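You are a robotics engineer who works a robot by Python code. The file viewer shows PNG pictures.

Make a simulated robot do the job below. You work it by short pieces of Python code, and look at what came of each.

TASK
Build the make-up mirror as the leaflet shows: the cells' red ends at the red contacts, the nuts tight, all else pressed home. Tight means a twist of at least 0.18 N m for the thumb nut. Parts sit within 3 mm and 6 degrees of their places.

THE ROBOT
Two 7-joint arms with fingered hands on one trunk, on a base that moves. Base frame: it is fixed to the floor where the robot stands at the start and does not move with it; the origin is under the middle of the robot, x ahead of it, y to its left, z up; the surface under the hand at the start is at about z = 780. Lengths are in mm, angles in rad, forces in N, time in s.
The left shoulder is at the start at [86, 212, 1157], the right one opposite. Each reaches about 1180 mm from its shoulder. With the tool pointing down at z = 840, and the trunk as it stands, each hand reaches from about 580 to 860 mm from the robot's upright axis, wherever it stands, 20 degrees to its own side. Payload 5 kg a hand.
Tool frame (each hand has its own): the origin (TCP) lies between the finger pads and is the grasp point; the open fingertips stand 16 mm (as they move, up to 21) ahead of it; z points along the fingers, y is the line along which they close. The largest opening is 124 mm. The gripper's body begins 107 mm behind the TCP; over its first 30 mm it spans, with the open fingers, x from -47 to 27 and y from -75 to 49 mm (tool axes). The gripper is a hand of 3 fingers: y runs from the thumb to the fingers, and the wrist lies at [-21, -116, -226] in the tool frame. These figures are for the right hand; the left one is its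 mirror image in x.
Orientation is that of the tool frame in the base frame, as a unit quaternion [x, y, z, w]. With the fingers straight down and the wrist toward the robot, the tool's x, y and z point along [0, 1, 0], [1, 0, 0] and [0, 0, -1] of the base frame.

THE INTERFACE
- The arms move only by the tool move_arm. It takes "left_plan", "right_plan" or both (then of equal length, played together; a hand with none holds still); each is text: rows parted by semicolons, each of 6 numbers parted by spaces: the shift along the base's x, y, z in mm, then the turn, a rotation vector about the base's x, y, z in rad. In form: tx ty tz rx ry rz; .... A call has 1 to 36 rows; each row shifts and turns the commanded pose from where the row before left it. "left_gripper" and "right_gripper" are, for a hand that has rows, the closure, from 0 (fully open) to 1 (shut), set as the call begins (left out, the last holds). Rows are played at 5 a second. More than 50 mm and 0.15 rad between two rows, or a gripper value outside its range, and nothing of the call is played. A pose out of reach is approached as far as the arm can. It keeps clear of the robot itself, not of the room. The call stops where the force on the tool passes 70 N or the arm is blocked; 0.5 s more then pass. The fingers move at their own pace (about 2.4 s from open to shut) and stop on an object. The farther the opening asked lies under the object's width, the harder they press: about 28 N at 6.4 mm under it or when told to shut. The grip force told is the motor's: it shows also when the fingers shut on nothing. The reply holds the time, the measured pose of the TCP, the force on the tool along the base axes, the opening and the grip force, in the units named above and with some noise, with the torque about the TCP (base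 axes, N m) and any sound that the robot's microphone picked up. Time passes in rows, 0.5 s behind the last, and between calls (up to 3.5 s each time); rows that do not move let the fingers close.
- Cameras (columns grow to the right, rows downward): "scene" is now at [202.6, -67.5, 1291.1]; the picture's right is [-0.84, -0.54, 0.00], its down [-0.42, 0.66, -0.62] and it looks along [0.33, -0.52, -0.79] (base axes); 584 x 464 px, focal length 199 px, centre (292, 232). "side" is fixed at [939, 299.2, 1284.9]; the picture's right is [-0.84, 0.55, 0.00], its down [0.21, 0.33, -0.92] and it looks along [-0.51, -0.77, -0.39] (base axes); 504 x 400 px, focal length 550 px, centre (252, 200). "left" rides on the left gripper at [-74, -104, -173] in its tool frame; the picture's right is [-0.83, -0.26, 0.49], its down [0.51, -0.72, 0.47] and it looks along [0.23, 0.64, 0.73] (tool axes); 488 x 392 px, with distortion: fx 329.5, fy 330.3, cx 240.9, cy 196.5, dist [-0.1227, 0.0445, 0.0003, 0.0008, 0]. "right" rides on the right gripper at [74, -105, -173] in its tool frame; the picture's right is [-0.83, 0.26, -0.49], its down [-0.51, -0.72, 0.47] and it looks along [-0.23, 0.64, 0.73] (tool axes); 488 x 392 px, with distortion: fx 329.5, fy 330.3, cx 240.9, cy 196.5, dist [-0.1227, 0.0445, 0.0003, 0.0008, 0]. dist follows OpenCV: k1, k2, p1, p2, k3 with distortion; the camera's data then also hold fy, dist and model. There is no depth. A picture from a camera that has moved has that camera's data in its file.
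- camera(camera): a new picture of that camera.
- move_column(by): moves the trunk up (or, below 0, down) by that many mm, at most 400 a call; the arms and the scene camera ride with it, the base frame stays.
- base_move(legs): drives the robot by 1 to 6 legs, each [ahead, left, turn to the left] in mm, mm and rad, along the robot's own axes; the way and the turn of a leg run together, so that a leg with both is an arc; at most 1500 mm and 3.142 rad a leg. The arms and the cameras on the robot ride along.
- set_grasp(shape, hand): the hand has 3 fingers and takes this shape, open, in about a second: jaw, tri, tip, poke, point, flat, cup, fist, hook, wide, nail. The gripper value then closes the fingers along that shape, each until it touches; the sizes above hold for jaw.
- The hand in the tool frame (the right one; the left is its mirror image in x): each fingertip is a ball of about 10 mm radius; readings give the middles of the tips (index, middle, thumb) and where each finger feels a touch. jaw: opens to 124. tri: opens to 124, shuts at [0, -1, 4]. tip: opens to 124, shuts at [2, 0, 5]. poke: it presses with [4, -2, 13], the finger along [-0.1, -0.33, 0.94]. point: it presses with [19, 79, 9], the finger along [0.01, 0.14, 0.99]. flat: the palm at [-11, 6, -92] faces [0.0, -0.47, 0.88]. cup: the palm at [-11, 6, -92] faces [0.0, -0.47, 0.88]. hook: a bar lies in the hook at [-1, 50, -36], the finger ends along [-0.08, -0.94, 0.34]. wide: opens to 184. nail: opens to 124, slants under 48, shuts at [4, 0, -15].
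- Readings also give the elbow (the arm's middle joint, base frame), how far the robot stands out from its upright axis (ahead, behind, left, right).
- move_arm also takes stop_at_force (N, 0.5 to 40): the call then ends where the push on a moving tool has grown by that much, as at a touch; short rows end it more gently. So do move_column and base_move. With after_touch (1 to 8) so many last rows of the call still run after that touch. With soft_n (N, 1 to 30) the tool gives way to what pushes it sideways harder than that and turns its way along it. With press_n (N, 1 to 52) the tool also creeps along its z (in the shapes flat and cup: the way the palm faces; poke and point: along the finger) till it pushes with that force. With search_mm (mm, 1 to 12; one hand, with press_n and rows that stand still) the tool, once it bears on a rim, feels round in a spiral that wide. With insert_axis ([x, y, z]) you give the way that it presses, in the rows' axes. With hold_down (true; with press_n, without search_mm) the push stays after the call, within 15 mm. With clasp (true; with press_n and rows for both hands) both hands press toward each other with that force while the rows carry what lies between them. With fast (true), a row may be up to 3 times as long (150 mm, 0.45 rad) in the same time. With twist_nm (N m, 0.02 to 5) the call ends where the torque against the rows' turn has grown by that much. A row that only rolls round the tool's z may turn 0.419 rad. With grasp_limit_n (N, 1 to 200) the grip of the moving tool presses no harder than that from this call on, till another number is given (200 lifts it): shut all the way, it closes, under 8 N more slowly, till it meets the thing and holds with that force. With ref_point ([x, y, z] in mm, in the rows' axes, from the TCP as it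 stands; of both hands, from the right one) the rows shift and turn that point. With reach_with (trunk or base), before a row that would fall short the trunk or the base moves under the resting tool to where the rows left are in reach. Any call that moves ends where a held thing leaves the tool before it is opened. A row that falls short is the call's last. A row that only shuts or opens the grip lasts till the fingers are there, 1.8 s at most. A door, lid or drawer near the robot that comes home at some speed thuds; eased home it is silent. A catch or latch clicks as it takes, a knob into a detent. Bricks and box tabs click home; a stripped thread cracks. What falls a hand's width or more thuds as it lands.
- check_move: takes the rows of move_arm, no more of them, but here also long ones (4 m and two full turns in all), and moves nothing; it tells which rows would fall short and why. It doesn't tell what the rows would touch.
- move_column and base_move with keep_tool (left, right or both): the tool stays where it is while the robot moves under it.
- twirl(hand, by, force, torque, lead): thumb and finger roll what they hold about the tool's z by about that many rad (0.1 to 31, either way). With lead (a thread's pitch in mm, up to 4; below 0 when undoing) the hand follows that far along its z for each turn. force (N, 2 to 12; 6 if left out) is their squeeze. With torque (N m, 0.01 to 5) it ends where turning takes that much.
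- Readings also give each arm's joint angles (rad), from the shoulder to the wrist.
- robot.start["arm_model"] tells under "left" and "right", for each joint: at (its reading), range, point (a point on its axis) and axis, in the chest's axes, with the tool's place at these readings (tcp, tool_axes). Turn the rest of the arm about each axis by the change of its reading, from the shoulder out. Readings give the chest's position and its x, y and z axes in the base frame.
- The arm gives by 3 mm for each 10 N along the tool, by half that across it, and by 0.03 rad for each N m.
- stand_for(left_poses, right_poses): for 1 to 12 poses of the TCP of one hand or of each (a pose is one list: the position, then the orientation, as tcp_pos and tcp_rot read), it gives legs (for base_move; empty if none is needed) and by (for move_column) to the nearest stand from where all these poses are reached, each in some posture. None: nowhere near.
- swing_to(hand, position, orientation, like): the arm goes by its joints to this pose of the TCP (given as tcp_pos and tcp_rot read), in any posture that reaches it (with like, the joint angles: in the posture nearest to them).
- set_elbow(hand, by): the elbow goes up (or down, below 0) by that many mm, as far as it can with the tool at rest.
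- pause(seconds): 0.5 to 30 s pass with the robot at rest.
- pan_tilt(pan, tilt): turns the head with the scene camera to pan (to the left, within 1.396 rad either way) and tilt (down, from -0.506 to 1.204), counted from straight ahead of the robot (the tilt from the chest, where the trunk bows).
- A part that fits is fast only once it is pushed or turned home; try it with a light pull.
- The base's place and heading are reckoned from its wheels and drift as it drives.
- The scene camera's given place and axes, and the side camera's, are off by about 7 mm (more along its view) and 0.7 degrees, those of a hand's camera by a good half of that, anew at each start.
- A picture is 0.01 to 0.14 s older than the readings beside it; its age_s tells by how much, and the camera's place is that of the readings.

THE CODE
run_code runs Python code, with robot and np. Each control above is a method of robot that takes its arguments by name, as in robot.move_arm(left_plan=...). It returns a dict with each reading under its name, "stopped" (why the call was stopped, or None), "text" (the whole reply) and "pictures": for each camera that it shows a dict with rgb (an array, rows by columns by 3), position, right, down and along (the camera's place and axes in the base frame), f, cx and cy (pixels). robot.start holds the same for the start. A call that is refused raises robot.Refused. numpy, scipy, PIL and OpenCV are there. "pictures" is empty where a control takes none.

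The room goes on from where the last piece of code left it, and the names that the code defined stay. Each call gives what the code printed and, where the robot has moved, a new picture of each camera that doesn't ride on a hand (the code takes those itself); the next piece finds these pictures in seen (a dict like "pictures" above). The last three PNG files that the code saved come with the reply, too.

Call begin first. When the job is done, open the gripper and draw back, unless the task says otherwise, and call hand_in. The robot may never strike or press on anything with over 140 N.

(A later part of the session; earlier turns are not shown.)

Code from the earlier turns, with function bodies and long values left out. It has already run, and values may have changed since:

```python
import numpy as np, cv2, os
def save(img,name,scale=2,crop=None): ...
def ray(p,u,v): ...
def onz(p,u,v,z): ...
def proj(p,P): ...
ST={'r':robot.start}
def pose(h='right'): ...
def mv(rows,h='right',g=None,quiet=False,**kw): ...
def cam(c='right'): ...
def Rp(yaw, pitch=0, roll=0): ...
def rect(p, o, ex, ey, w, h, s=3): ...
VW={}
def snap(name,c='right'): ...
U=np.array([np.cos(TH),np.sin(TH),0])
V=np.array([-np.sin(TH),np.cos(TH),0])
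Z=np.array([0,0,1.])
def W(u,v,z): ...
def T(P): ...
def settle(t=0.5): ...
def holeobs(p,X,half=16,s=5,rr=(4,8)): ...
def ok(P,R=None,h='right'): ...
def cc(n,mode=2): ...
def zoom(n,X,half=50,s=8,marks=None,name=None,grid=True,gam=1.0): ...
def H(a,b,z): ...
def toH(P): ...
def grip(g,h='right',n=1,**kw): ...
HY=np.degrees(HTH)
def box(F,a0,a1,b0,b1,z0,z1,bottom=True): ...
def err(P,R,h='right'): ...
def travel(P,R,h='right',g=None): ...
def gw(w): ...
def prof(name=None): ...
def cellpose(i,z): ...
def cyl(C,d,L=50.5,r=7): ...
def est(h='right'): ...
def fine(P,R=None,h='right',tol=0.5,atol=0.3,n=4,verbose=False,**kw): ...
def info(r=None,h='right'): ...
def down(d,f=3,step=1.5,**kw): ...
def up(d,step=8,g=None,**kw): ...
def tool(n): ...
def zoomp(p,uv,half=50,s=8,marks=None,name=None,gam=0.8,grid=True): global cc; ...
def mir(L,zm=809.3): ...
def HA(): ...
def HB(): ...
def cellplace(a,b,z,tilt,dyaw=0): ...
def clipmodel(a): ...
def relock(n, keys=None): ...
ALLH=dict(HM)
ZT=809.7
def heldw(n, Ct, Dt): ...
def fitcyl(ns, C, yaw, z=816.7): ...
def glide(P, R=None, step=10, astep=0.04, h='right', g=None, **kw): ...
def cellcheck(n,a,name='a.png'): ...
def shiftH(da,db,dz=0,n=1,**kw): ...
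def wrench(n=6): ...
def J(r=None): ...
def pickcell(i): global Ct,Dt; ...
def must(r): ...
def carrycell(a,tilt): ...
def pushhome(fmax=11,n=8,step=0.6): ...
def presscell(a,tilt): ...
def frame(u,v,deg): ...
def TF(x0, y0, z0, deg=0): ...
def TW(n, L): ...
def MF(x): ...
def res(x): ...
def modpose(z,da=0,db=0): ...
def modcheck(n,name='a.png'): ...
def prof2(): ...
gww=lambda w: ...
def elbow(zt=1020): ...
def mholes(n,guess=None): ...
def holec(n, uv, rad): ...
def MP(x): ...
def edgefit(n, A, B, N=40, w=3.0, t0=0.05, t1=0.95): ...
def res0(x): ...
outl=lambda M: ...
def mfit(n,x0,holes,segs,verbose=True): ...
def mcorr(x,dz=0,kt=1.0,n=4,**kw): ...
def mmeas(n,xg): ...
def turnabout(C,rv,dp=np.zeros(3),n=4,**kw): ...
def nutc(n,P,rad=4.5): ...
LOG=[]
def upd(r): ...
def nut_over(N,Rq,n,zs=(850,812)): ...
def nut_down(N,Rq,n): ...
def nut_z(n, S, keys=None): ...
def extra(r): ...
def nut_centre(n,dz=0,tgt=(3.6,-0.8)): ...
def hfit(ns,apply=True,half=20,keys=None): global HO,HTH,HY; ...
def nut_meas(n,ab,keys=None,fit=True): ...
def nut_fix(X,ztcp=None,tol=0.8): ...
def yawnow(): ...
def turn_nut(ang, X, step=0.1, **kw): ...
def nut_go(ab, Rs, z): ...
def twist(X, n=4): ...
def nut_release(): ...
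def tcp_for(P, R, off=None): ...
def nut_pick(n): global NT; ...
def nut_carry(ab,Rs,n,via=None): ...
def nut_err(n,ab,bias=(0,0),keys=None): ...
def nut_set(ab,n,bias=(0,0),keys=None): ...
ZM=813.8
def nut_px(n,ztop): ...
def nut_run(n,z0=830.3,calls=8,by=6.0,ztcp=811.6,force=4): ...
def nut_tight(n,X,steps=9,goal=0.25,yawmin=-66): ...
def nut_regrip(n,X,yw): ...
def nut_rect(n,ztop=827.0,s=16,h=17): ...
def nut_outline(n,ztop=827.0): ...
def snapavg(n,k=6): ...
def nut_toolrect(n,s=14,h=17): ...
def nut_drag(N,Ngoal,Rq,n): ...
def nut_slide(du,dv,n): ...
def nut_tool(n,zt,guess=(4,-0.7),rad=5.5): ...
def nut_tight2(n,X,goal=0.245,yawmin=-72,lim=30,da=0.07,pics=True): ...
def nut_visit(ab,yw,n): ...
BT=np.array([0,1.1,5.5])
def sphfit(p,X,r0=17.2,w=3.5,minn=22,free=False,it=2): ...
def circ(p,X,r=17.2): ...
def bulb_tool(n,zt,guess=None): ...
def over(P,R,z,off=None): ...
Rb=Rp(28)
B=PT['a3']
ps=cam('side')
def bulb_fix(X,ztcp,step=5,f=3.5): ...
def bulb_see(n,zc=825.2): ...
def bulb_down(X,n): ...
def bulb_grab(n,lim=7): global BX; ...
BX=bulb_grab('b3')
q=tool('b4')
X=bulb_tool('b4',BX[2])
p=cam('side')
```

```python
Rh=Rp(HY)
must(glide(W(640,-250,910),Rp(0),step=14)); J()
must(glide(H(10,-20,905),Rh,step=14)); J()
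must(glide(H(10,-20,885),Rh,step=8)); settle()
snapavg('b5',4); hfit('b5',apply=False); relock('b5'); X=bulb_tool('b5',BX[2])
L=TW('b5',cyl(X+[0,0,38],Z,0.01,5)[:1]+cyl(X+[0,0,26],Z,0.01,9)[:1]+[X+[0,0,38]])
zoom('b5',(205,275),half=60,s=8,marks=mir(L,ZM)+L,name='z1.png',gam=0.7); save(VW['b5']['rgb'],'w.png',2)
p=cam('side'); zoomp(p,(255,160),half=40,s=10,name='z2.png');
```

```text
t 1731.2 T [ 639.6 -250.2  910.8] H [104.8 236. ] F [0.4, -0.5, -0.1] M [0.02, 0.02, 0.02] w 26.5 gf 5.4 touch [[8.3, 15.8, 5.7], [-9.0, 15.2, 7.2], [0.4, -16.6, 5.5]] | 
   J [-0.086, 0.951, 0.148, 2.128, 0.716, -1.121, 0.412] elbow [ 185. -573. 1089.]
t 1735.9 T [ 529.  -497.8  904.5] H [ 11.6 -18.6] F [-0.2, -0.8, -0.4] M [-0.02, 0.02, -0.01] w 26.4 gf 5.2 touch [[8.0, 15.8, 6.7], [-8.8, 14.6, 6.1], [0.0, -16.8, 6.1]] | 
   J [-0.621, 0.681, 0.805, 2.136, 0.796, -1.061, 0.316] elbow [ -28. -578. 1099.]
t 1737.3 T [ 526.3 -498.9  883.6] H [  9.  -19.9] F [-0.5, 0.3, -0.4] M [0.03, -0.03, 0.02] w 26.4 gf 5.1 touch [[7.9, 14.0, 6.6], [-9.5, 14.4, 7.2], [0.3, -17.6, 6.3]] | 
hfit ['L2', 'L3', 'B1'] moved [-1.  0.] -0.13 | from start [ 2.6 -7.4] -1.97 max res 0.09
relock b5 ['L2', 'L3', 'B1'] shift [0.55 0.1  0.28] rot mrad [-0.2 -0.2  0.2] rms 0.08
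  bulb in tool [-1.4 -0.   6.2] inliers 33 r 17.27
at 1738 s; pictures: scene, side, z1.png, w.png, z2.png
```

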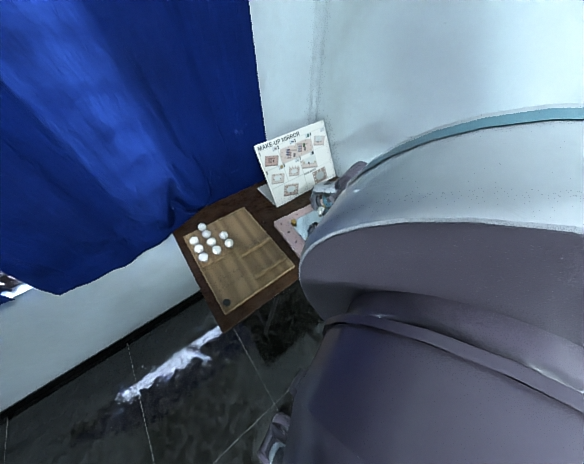

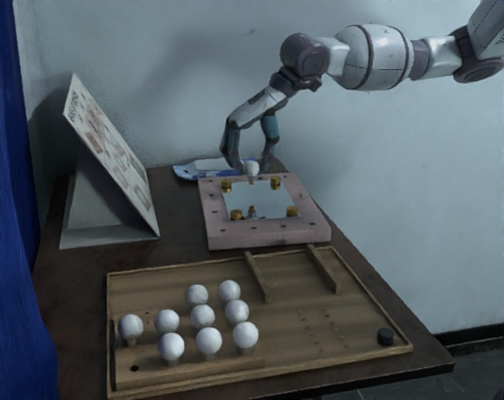

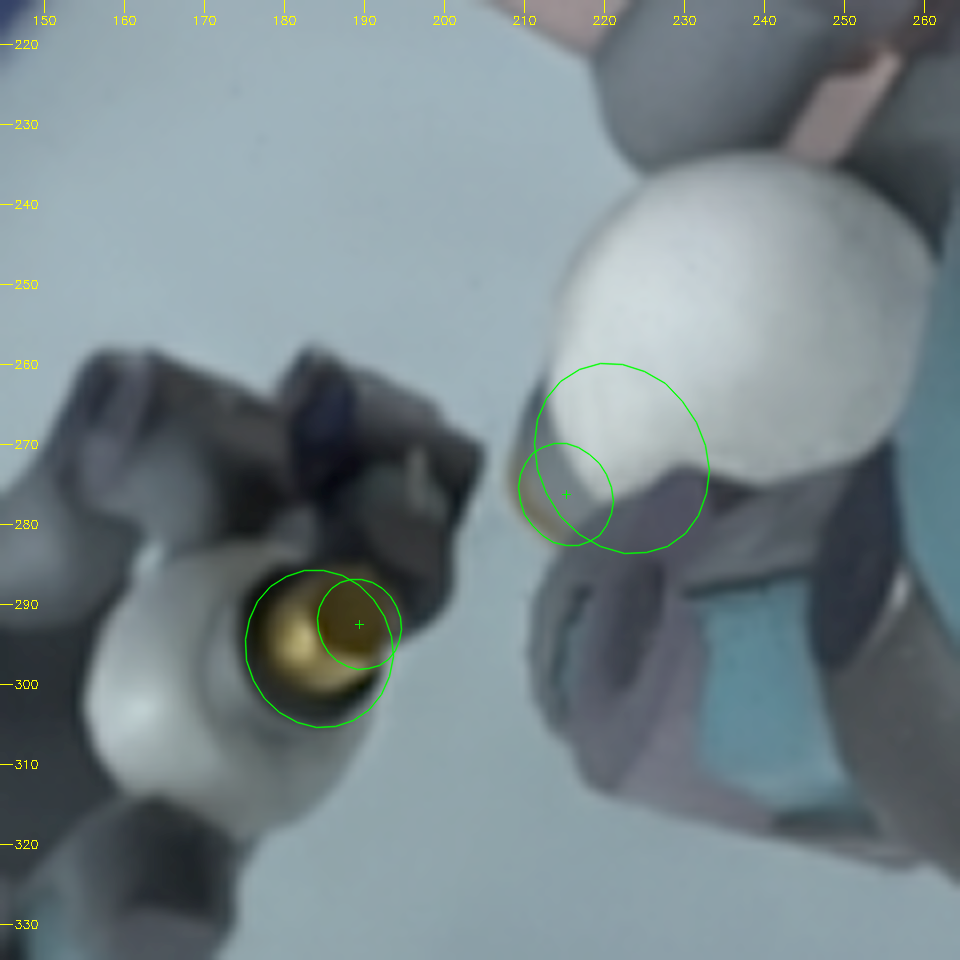

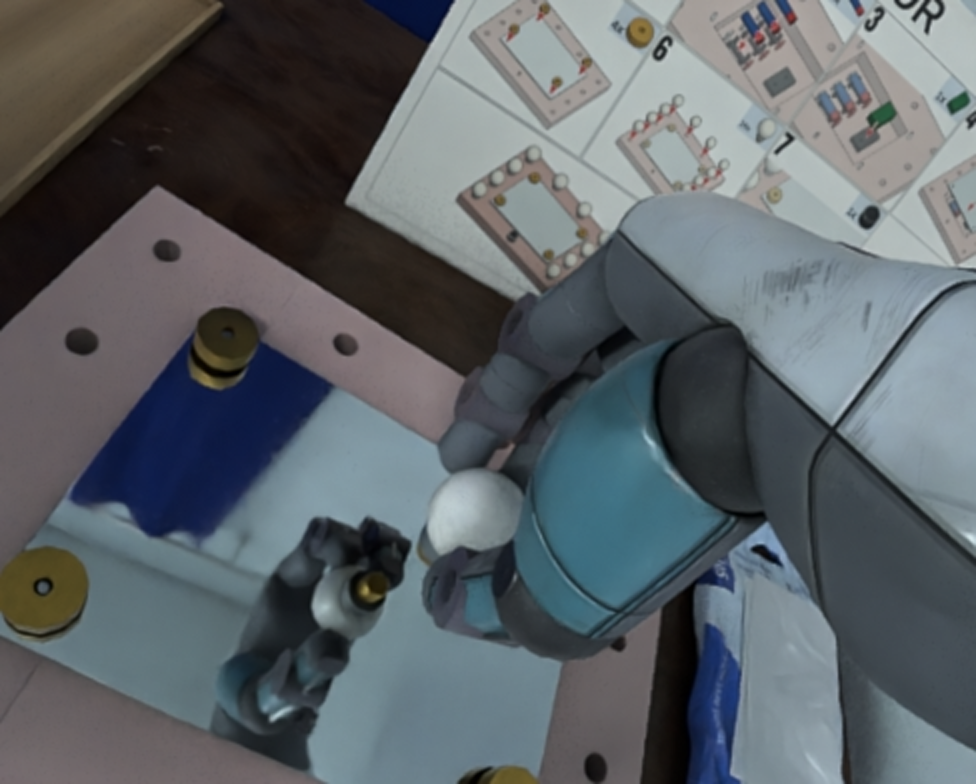

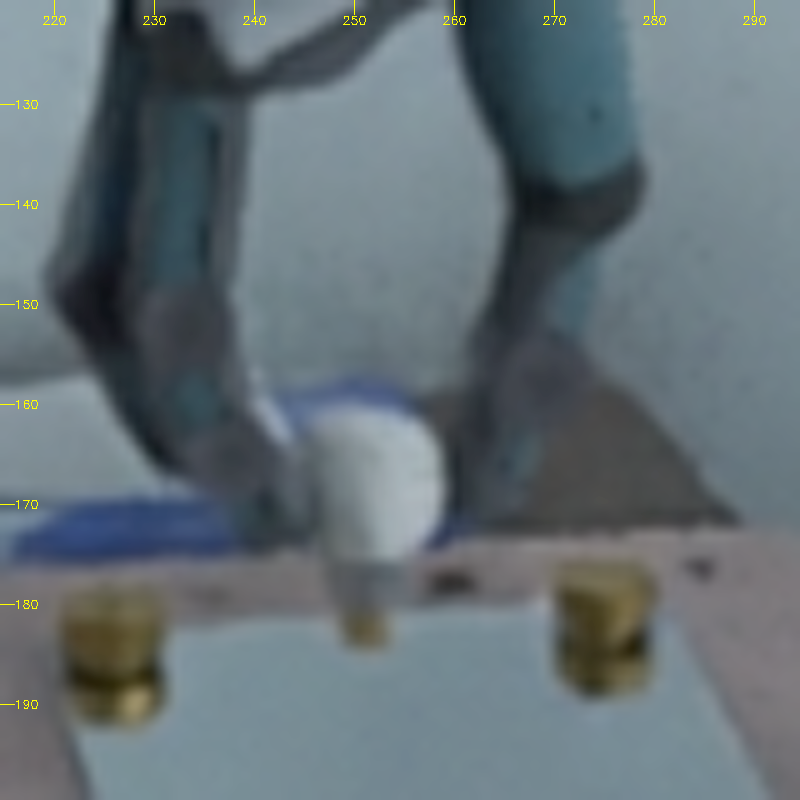

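```python
def stem_meas(n,BX):
    # brass stem in the mirror: its colour centroid, as a point 33 mm below the globe's centre
    p=cc(n); P=mir(TW(n,[BX+[0,0,33]]),ZM)[0]; uv=proj(p,P)[0]; im=p['rgb'].astype(float)
    x,y=int(uv[0]),int(uv[1]); yy,xx=np.mgrid[y-14:y+15,x-14:x+15]; I=im[yy,xx]
    sat=(I[...,0]-I[...,2])/(I.sum(2)+25); m=np.clip((sat-0.04)/0.06,0,1)
    if m.sum()<40: print('  no stem'); return None
    c=np.array([(m*xx).sum(),(m*yy).sum()])/m.sum(); Q=onz(p,*c,P[2]); d=VW[n]['R'].inv().apply(Q-P)
    print('  stem off',d[:2].round(1),'area',m.sum().round()); return d[:2]
BX=np.array([0.0,0.4,6.2]); stem_meas('b5',BX)
def hole_see(n,key):
    settle(); snapavg(n,3); p=cc(n); X0=H(*ALLH[key],ZT); o=holeobs(p,X0,half=12)
    if o is None: print('  hole not seen'); return None
    X=onz(p,*o[0],ZT); print('  hole',key,'off model',(toH(X)-toH(X0))[:2].round(2),'r %.2f'%o[1]); return X
def tip_now(n=None):
    t,q=est(); return t+q.apply(TIP)
def hover(key,Rs,h,P=None):
    P=H(*ALLH[key],ZT) if P is None else P
    return P+h*Z-Rs.apply(TIP)
TIP=BX+[0,0.3,38]
key='R0'; Rs=Rp(HY)
print(ok(hover(key,Rs,48),Rs),ok(hover(key,Rs,-12),Rs))
must(glide(np.r_[est()[0][:2],902],step=10)); must(glide(hover(key,Rs,48),Rs,step=12)); J()
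Ph=hole_see('b6',key)
zoom('b6',(205,275),half=60,s=8,marks=cyl(H(*ALLH[key],ZT),Z,0.01,6)[:1]+TW('b6',cyl(TIP,Z,0.01,5.2)[:1]),name='z1.png',gam=0.7);
```

```text
stem off [ 0.6 -1.3] area 217.0
True True
t 1738.6 T [ 525.7 -498.7  903.1] H [  8.4 -19.7] F [0.6, 0.9, -1.3] M [0.0, -0.01, 0.0] w 26.4 gf 5.3 touch [[8.0, 14.5, 7.3], [-9.2, 14.9, 7.4], [-0.6, -17.0, 6.2]] | 
t 1742.2 T [ 417.8 -607.4  901. ] H [ -91.7 -135.6] F [0.3, -0.7, -0.4] M [0.02, -0.02, -0.01] w 26.2 gf 4.9 touch [[7.8, 14.7, 7.4], [-9.6, 14.8, 7.2], [-0.3, -17.1, 5.9]] | 
   J [-0.859, 0.52, 1.033, 2.075, 1.075, -0.909, -0.005] elbow [-135. -558. 1150.]
  hole R0 off model [-2.53  0.29] r 6.17
at 1743 s; pictures: scene, side, z1.png
```

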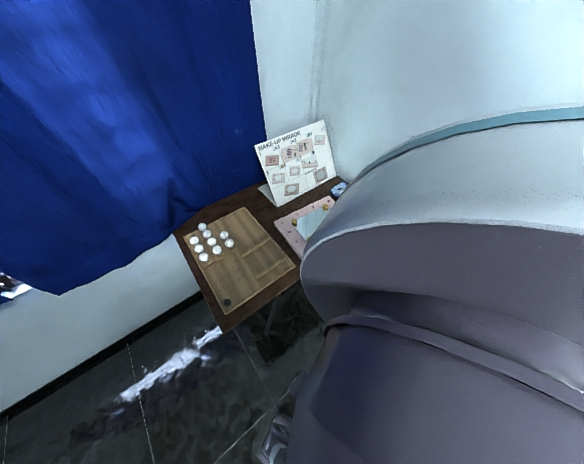

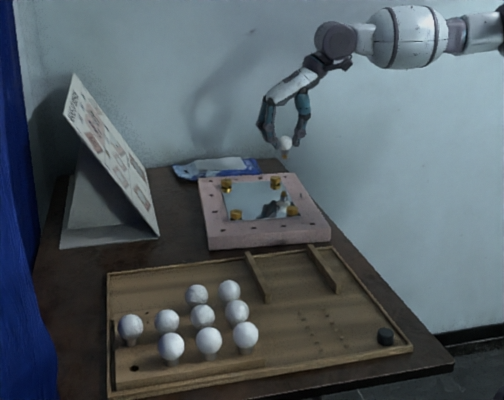

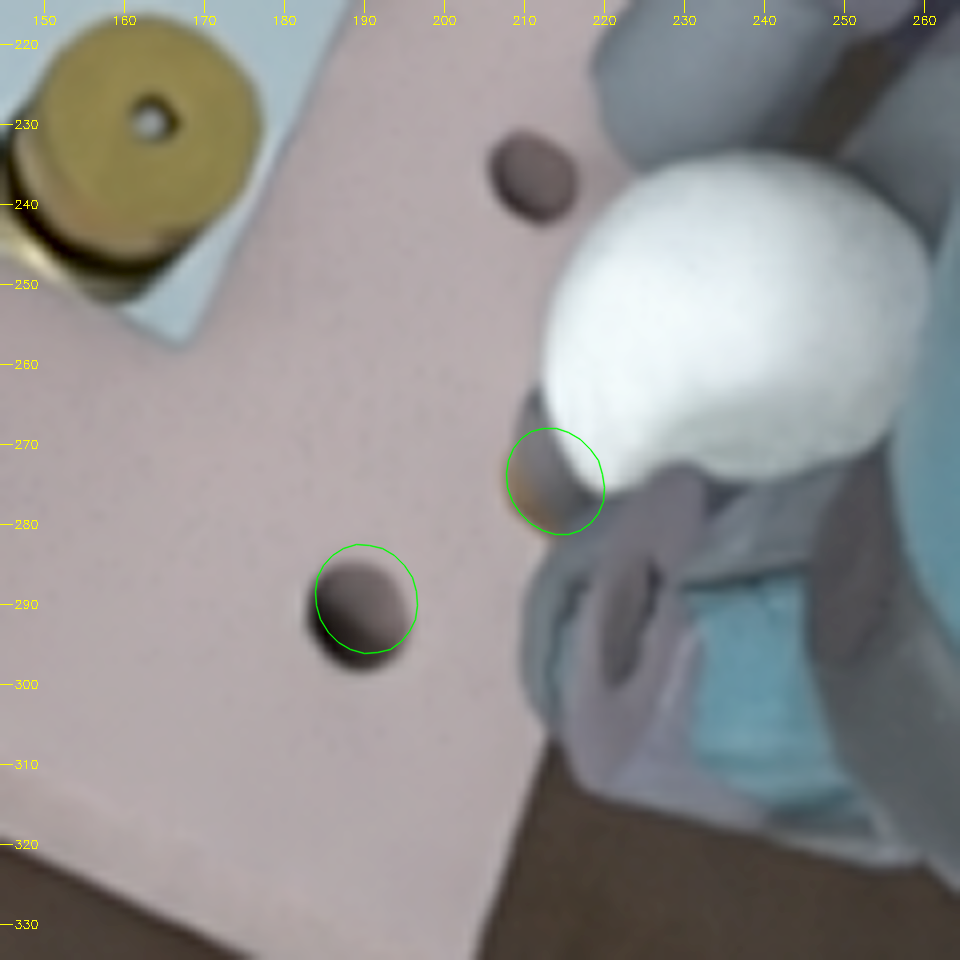

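```python
FILLED=[]
def marks_see(n,near,prev=None,R=135):
    p=cc(n); out={}
    def vis(X,m=14):
        uv=proj(p,X)[0]
        if not(m<uv[0]<488-m and m<uv[1]<392-m): return False
        if uv[0]>205 and uv[1]>200 and uv[0]<390: return False
        if uv[0]>228 and uv[1]>(200-(uv[0]-228)*1.3 if uv[0]<310 else 90) and not(uv[0]>375 and uv[1]>310): return False
        return True
    for k,ab in ALLH.items():
        z=835.7 if k in FILLED else ZT; X=H(*ab,z)
        if np.linalg.norm(X[:2]-near[:2])>R or not vis(X): continue
        if prev is not None and k in prev: X=prev[k]
        if k in FILLED:
            o=sphfit(p,X,minn=45)
            if o is not None: out[k]=onz(p,*o[0],z)
        else:
            o=holeobs(p,X,half=12,rr=(5.5,6.7))
            if o is not None: out[k]=onz(p,*o[0],z)
    for i,ab in enumerate([(58,89),(58,-89),(-58,89),(-58,-89)]):
        X=H(*ab,826.5); k='N%d'%i
        if np.linalg.norm(X[:2]-near[:2])>R or not vis(X,22): continue
        if prev is not None and k in prev: X=prev[k]
        c=nutface(p,X)
        if c is not None: out[k]=c
    return out
def nutface(p,X):
    # centre of the nut's bore from a small top view
    s=5; h=6; o=X-h*U-h*V; im=rect(p,o,U,V,2*h,2*h,s).astype(float); yy,xx=np.mgrid[:im.shape[0],:im.shape[1]]/s; c=np.array([h,h],float)
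    bg=np.median(im.reshape(-1,3),0)
    for it in range(5):
        d=np.hypot(xx-c[0],yy-c[1]); w=np.linalg.norm(im-bg,axis=2); w=np.clip((w-14)/12,0,1)*(d<(5 if it<2 else 3.8))
        if w.sum()/s/s<8: return None
        c=np.array([(w*xx).sum(),(w*yy).sum()])/w.sum()
    if w.sum()/s/s>36: return None
    return o+c[0]*U+c[1]*V
def hole_track(n,Ph,M0):
    settle(); snapavg(n,3); M=marks_see(n,Ph,M0); ks=[k for k in M if k in M0]
    D=np.array([M[k]-M0[k] for k in ks]).reshape(-1,3); w=np.array([(1/(40+np.linalg.norm(M0[k][:2]-Ph[:2])))**2*(0.4 if k[0]=='N' else 1) for k in ks])
    d=(D*w[:,None]).sum(0)/w.sum() if ks else np.zeros(3)
    if len(ks)>2:
        med=np.median(D,0); g=np.linalg.norm(D-med,axis=1)<1.0
        if g.sum(): d=(D[g]*w[g,None]).sum(0)/w[g].sum()
    e=TW(n,[TIP])[0]-(Ph+d); eh=np.array([e@HA(),e@HB(),e[2]])
    print('  drift',{k:(round(float(x@HA()),1),round(float(x@HB()),1)) for k,x in zip(ks,D)},'tip-hole',eh.round(2)); return eh
def bulb_aim(key,n):
    Ph=hole_see(n,key)
    if Ph is None: raise RuntimeError('no hole')
    M0=marks_see(n,Ph); e=TW(n,[TIP])[0]-Ph; e=np.array([e@HA(),e@HB(),e[2]]); print('  tip-hole',e.round(1),list(M0))
    must(shiftH(-e[0],-e[1],-(e[2]-12),n=5,stop_at_force=4)); e=hole_track(n+'a',Ph,M0)
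    must(shiftH(-e[0]*0.85,-e[1]*0.85,-(e[2]-4.5),n=3)); e=hole_track(n+'a',Ph,M0)
    for i in range(2):
        if np.linalg.norm(e[:2])<0.9: break
        must(shiftH(-e[0]*0.7,-e[1]*0.7,-0.6,n=2)); e=hole_track(n+'a',Ph,M0)
    info(); return e,Ph,M0
e,Ph,M0=bulb_aim(key,'b7')
zoom('b7a',(205,255),half=80,s=6,marks=cyl(Ph,Z,0.01,6)[:1]+list(M0.values()),name='z1.png',gam=0.7);
p=cam('side'); zoomp(p,(285,170),half=30,s=12,name='z2.png');
```

```text
hole R0 off model [-2.52  0.27] r 6.18
  tip-hole [ 2.  -0.9 47.3] ['R0', 'N3']
  drift {'N3': (1.2, 0.3)} tip-hole [-1.35 -0.2  11.9 ]
  drift {'N3': (1.4, -0.0)} tip-hole [-0.2   1.22  4.83]
  drift {'N3': (1.5, 0.6)} tip-hole [-0.14 -0.37  3.87]
t 1748.2 T [ 417.8 -606.2  857.7] H [ -91.8 -134.4] F [0.02, -0.34, -0.3] M [-0.01, -0.02, 0.01] w 26.1 gf 4.7 touch [[8.7, 15.8, 6.7], [-9.3, 14.3, 6.3], [-0.4, -16.5, 6.1]] |
at 1748 s; pictures: scene, side, z1.png, z2.png
```

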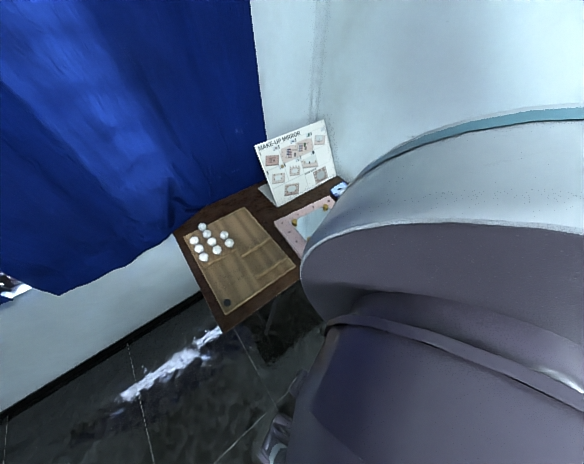

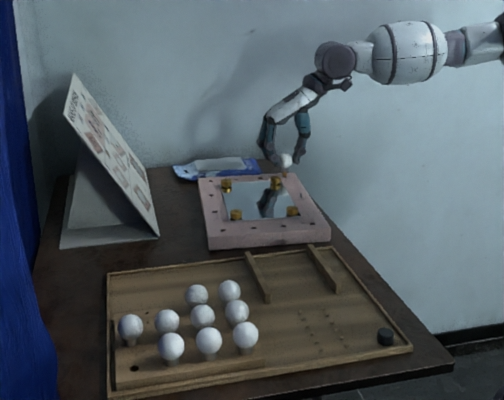

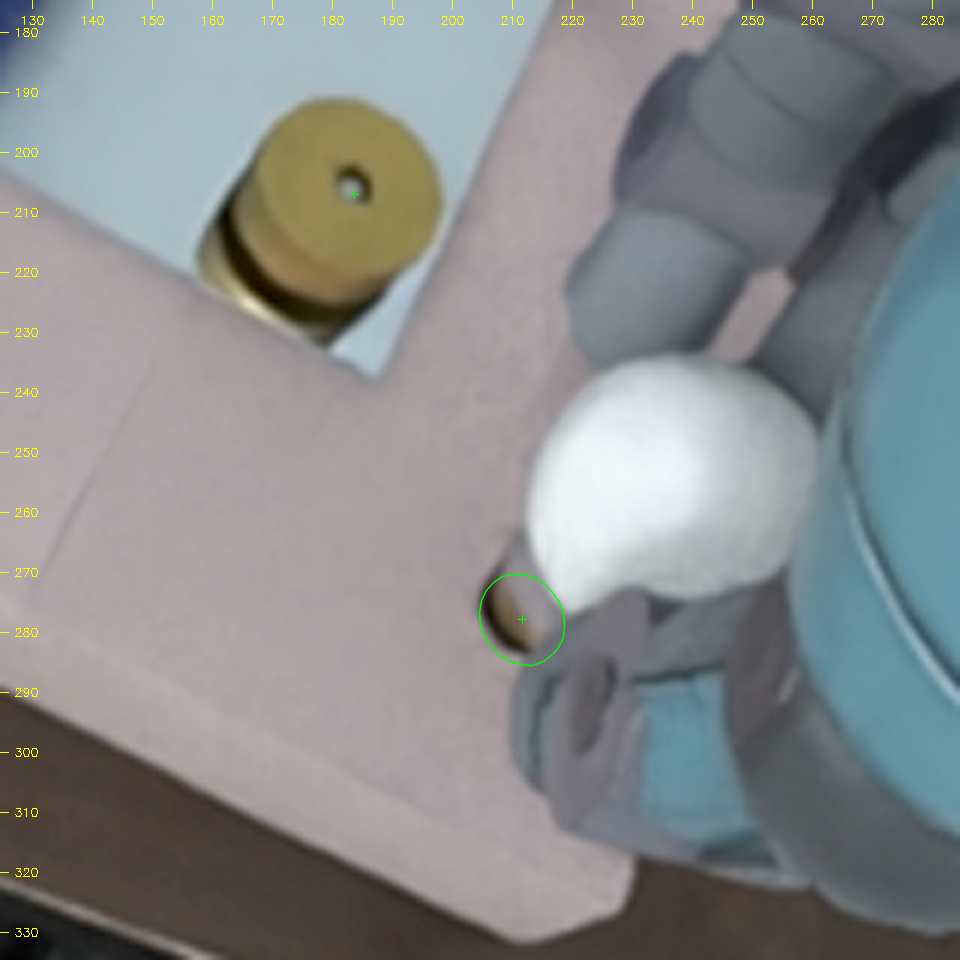

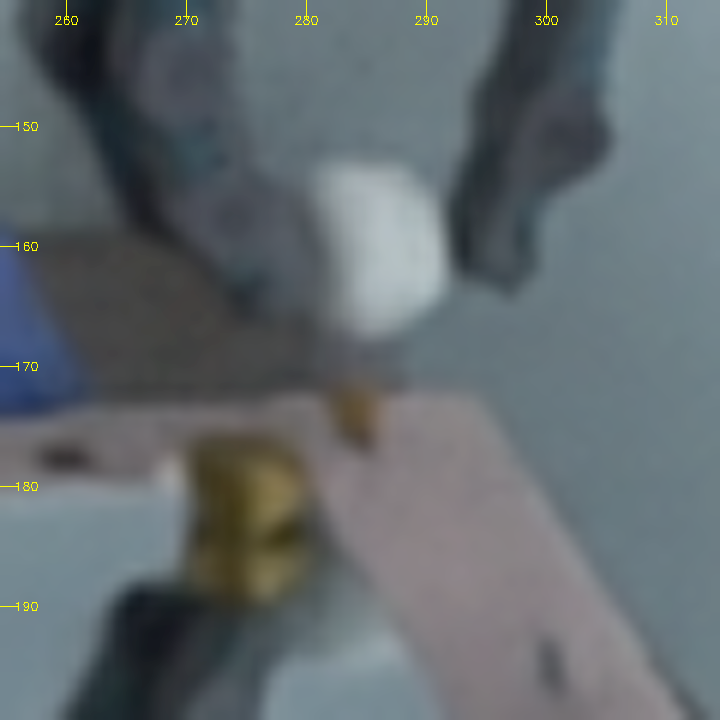

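```python
r=down(e[2]+14,f=4,step=1.0); settle(); info()
snap('b8'); X=bulb_tool('b8',BX[2]); print('depth',(ZT-tip_now()[2]).round(1))
zoom('b8',(225,260),half=50,s=8,name='z1.png',gam=0.7);
p=cam('side'); zoomp(p,(285,170),half=30,s=12,name='z2.png');
```

```text
t 1751.0 T [ 418.4 -606.6  849.9] H [ -91.2 -134.7] F [0.1, 0.1, -1.0] M [0.01, 0.0, 0.02] w 27.2 gf 7.4 touch [[9.2, 14.7, 6.7], [-9.3, 14.8, 7.4], [-0.4, -16.9, 6.2]] | stopped in row 11 (right hand): the force on the tool changed by as much as was asked; the commanded pose now lies on the row's line, as far along as the tool got
t 1751.5 T [ 418.5 -606.5  850.1] H [ -91.2 -134.6] F [-0.29, 0.3, -0.67] M [0.04, 0.0, 0.01] w 27.0 gf 4.8 touch [[8.2, 14.5, 7.2], [-8.8, 15.7, 6.6], [0.6, -17.3, 6.0]] | 
  bulb in tool [-0.5  0.3  6.2] inliers 44 r 17.33
depth 3.9
at 1752 s; pictures: scene, side, z1.png, z2.png
```

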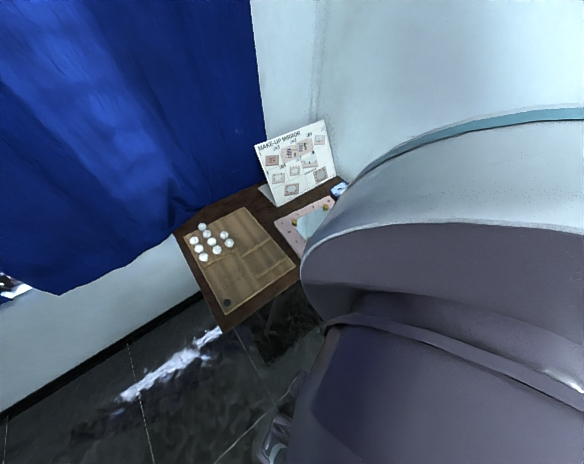

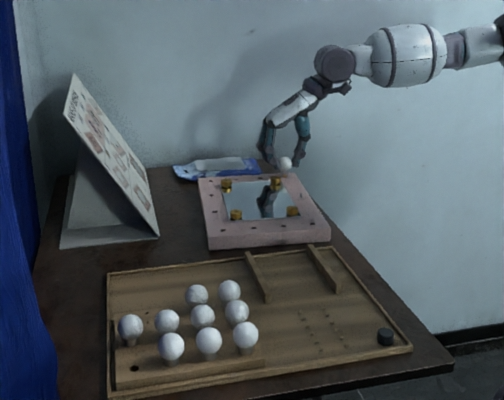

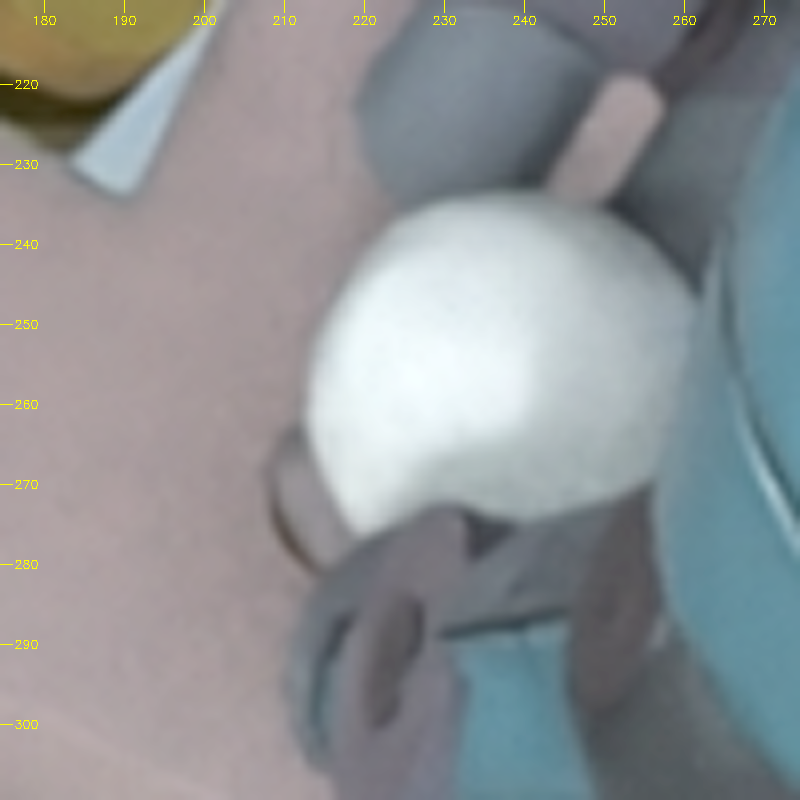

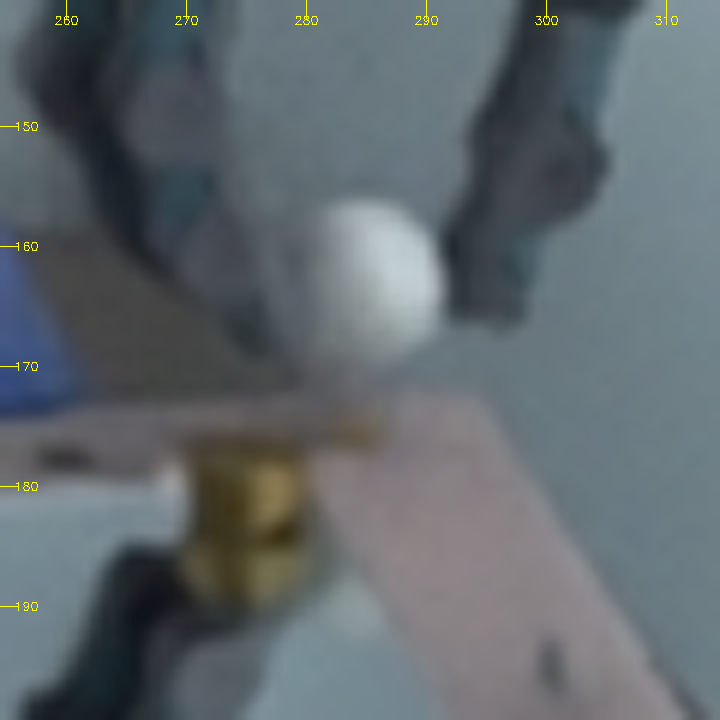

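```python
n0=len(LOG)
for i in range(9):
    r=mv([[0,0,-0.6,0,0,0]]*3+[[0]*6]*2,quiet=True); print('depth %.1f'%(ZT-tip_now()[2]),end=' '); info()
    if r['stopped'] or r['right_mean force'][2]>9 or len(LOG)>n0: break
snap('b9'); X=bulb_tool('b9',BX[2])
zoom('b9',(225,260),half=50,s=8,name='z1.png',gam=0.7);
p=cam('side'); zoomp(p,(285,170),half=30,s=12,name='z2.png');
```

```text
depth 5.9 t 1752.7 T [ 418.7 -606.7  847.7] H [ -90.9 -134.8] F [-0.23, -0.01, 3.16] M [0.0, 0.06, -0.02] w 25.7 gf 7.5 touch [[8.1, 14.8, 7.0], [-8.9, 15.1, 7.2], [-0.8, -16.7, 6.2]] | 
depth 7.2 t 1753.8 T [ 419.1 -606.1  846.9] H [ -90.6 -134.2] F [-0.54, -0.01, 5.19] M [0.01, -0.03, 0.01] w 27.9 gf 7.0 touch [[9.1, 15.3, 6.2], [-9.1, 15.3, 5.7], [0.4, -17.7, 5.2]] | 
depth 7.1 t 1754.9 T [ 418.  -606.6  846.6] H [ -91.6 -134.8] F [-0.29, 0.18, 6.56] M [0.02, 0.02, 0.0] w 27.8 gf 7.6 touch [[8.7, 15.1, 6.3], [-8.9, 14.6, 5.5], [0.3, -16.9, 5.3]] | 
depth 7.6 t 1756.0 T [ 418.1 -606.4  846.1] H [ -91.5 -134.6] F [-0.51, -0.04, 7.82] M [0.0, 0.02, 0.0] w 28.1 gf 7.3 touch [[8.2, 15.1, 5.7], [-8.9, 14.2, 5.8], [-0.4, -17.3, 4.9]] | 
depth 9.6 t 1757.1 T [ 419.5 -605.9  844.2] H [ -90.1 -133.9] F [-1.27, 0.55, 10.29] M [0.01, 0.02, -0.01] w 28.7 gf 6.7 touch [[8.5, 15.4, 4.8], [-8.7, 15.2, 4.7], [-0.7, -17.5, 4.1]] | 
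  bulb in tool [-1.   1.4  6.2] inliers 45 r 17.36
at 1757 s; pictures: scene, side, z1.png, z2.png
```

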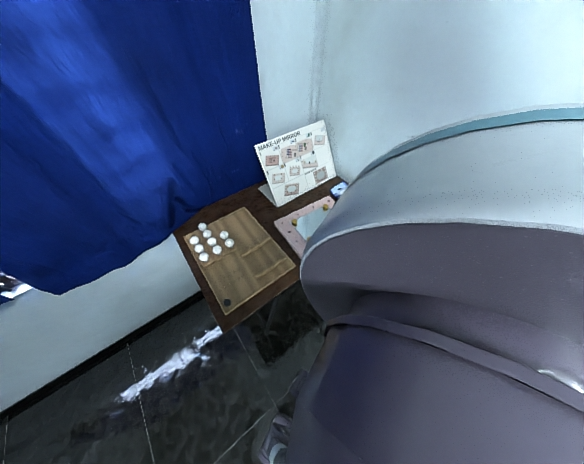

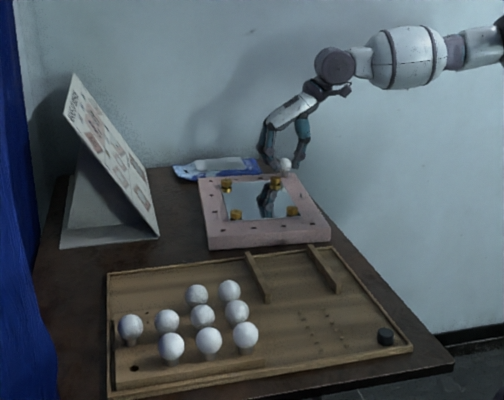

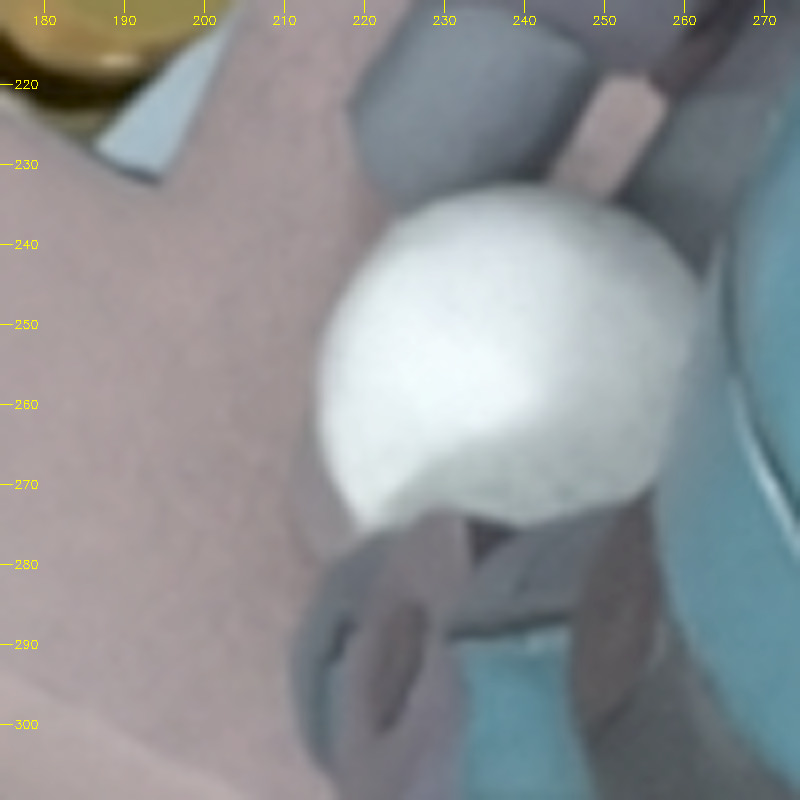

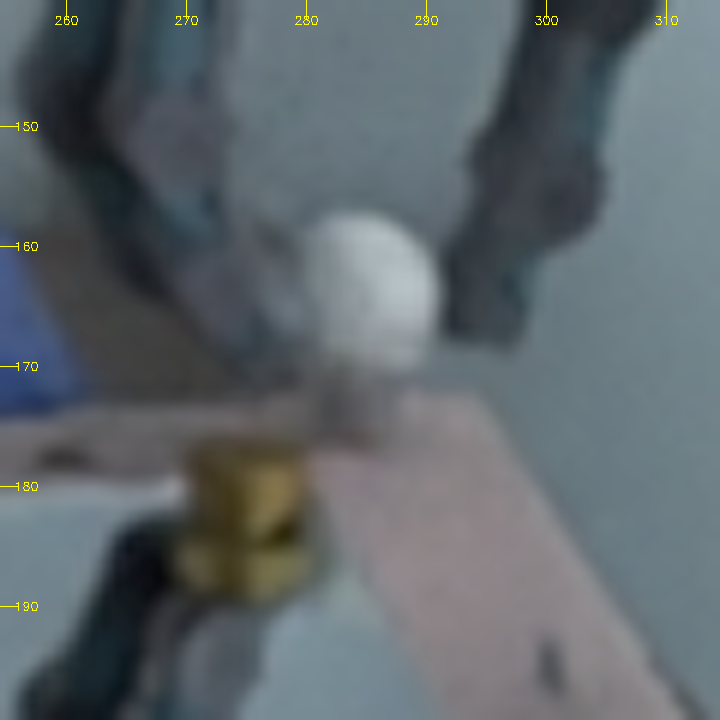

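```python
r=mv([[0]*6]*3,g=1.0,quiet=True,grasp_limit_n=16); info(r)
for i in range(6):
    r=mv([[0,0,-0.5,0,0,0]]*3+[[0]*6]*2,quiet=True); print('depth %.1f'%(ZT-tip_now()[2]),end=' '); info()
    if r['stopped'] or r['right_mean force'][2]>17 or len(LOG)>n0: break
snap('b10'); X=bulb_tool('b10',BX[2])
zoom('b10',(225,260),half=50,s=8,name='z1.png',gam=0.7);
p=cam('side'); zoomp(p,(285,170),half=30,s=12,name='z2.png');
```

```text
t 1757.8 T [ 419.1 -606.3  843.4] H [ -90.6 -134.5] F [-1.71, 0.18, 9.38] M [-0.02, 0.07, 0.03] w 26.7 gf 16.2 touch [[9.6, 14.2, 5.9], [-9.0, 15.5, 5.3], [-0.6, -16.9, 4.7]] | 
depth 10.9 t 1758.9 T [ 419.2 -606.7  843.2] H [ -90.4 -134.8] F [-0.71, 0.09, 8.11] M [0.0, 0.02, -0.02] w 26.6 gf 16.4 touch [[8.8, 13.4, 6.3], [-7.8, 15.0, 6.3], [-1.4, -17.4, 4.0]] | 
   >> 1760.0 heard: snap
depth 12.6 t 1760.0 T [ 418.8 -605.6  841.4] H [ -90.9 -133.7] F [-1.5, 0.24, 9.13] M [0.0, 0.01, -0.02] w 26.0 gf 16.0 touch [[8.2, 15.5, 6.2], [-9.2, 15.1, 6.0], [0.5, -16.6, 5.2]] | heard: snap
  bulb in tool [-0.5  0.9  6.2] inliers 47 r 17.23
at 1760 s; pictures: scene, side, z1.png, z2.png
```

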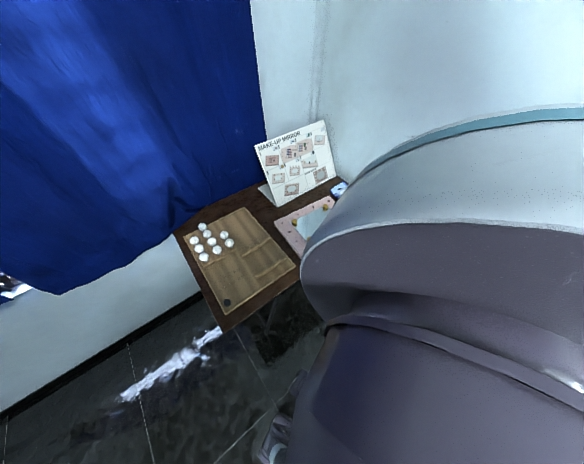

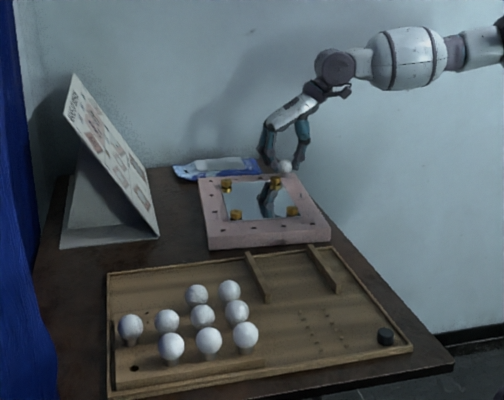

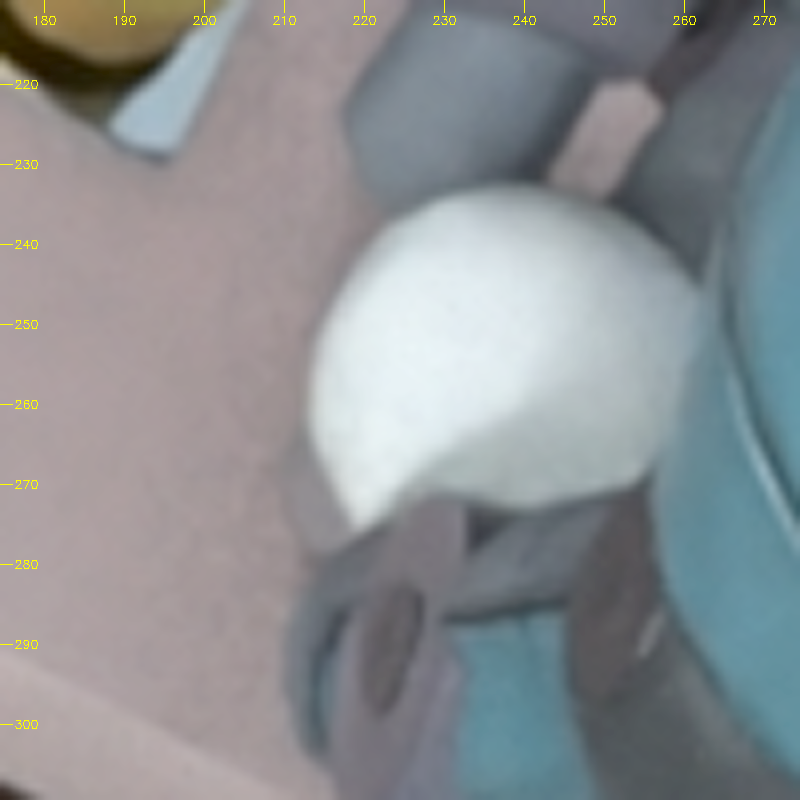

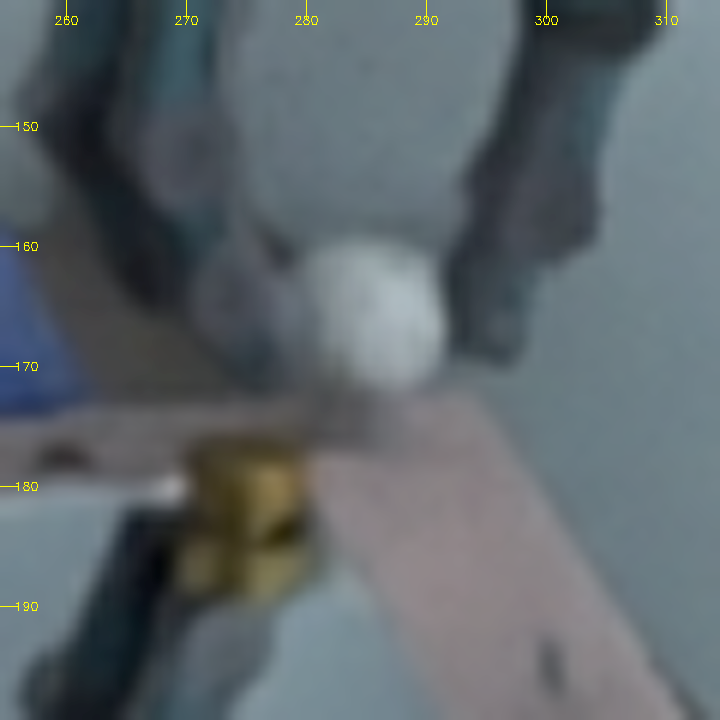

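```python
def bulb_finish(pull=True):
    for i in range(4):
        if ST['r']['right_mean force'][2]>13.5: break
        r=mv([[0,0,-0.5,0,0,0]]*2+[[0]*6]*2,quiet=True)
    print('home: depth %.1f'%(ZT-tip_now()[2]),end=' '); info()
    F=ST['r']['right_mean force'][2]; mv([[0,0,F*0.33/3,0,0,0]]*3+[[0]*6]*2,quiet=True)
    if pull:
        for i in range(5):
            if ST['r']['right_mean force'][2]<-2.0: break
            r=mv([[0,0,0.4,0,0,0]]*2+[[0]*6]*2,quiet=True)
        print('pull: depth %.1f'%(ZT-tip_now()[2]),end=' '); info()
        mv([[0,0,-0.5,0,0,0]]*2+[[0]*6],quiet=True)
    r=grip(gw(38),n=3,grasp_limit_n=30); info(r)
    if any(t is not None for t in (r.get('right_touch') or [])) : r=grip(gw(43),n=3); info(r)
    must(up(30,step=4,stop_at_force=4)); must(up(30,step=15))
bulb_finish(); FILLED.append('R0')
settle(); snapavg('b11',3); p=cc('b11'); o=sphfit(p,H(*ALLH['R0'],835.7)); print(o, toH(onz(p,*o[0],835.7)).round(1),toH(Ph).round(1))
zoom('b11',(205,265),half=70,s=6,name='z1.png',gam=0.8);
p=cam('side'); zoomp(p,(285,160),half=40,s=10,name='z2.png');
```

```text
home: depth 13.3 t 1763.6 T [ 418.1 -605.3  840. ] H [ -91.6 -133.5] F [-3.14, -0.21, 15.4] M [0.01, 0.07, 0.01] w 25.9 gf 15.8 touch [[8.4, 13.7, 5.2], [-8.7, 15.5, 4.5], [-0.1, -17.2, 4.0]] | 
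pull: depth 12.8 t 1769.3 T [ 416.9 -606.   840.7] H [ -92.8 -134.2] F [-0.79, 1.02, 0.4] M [0.02, -0.01, 0.03] w 25.3 gf 11.3 touch [[8.8, 14.6, 6.1], [-9.4, 15.2, 6.3], [0.2, -16.6, 6.1]] | 
t 1771.6 T [ 417.  -606.   840.7] H [ -92.6 -134.3] F [-0.1, 0.06, 0.16] M [0.01, -0.01, -0.05] w 38.2 gf 0.0 touch None | 
t 1773.6 T [ 418.1 -606.8  871.4] H [ -91.4 -135. ] F [0.2, 0.4, -0.4] M [-0.03, -0.01, -0.02] w 38.2 gf 0.0 touch None | 
t 1774.4 T [ 417.1 -606.9  902.6] H [ -92.4 -135.2] F [-0.1, -0.7, -1.0] M [0.01, -0.01, -0.02] w 38.2 gf 0.0 touch None | 
(array([202.952, 282.139]), 58, np.float64(17.159122492923697)) [ -90.7 -135.3  835.7] [ -92.5 -134.7  809.7]
at 1775 s; pictures: scene, side, z1.png, z2.png
```

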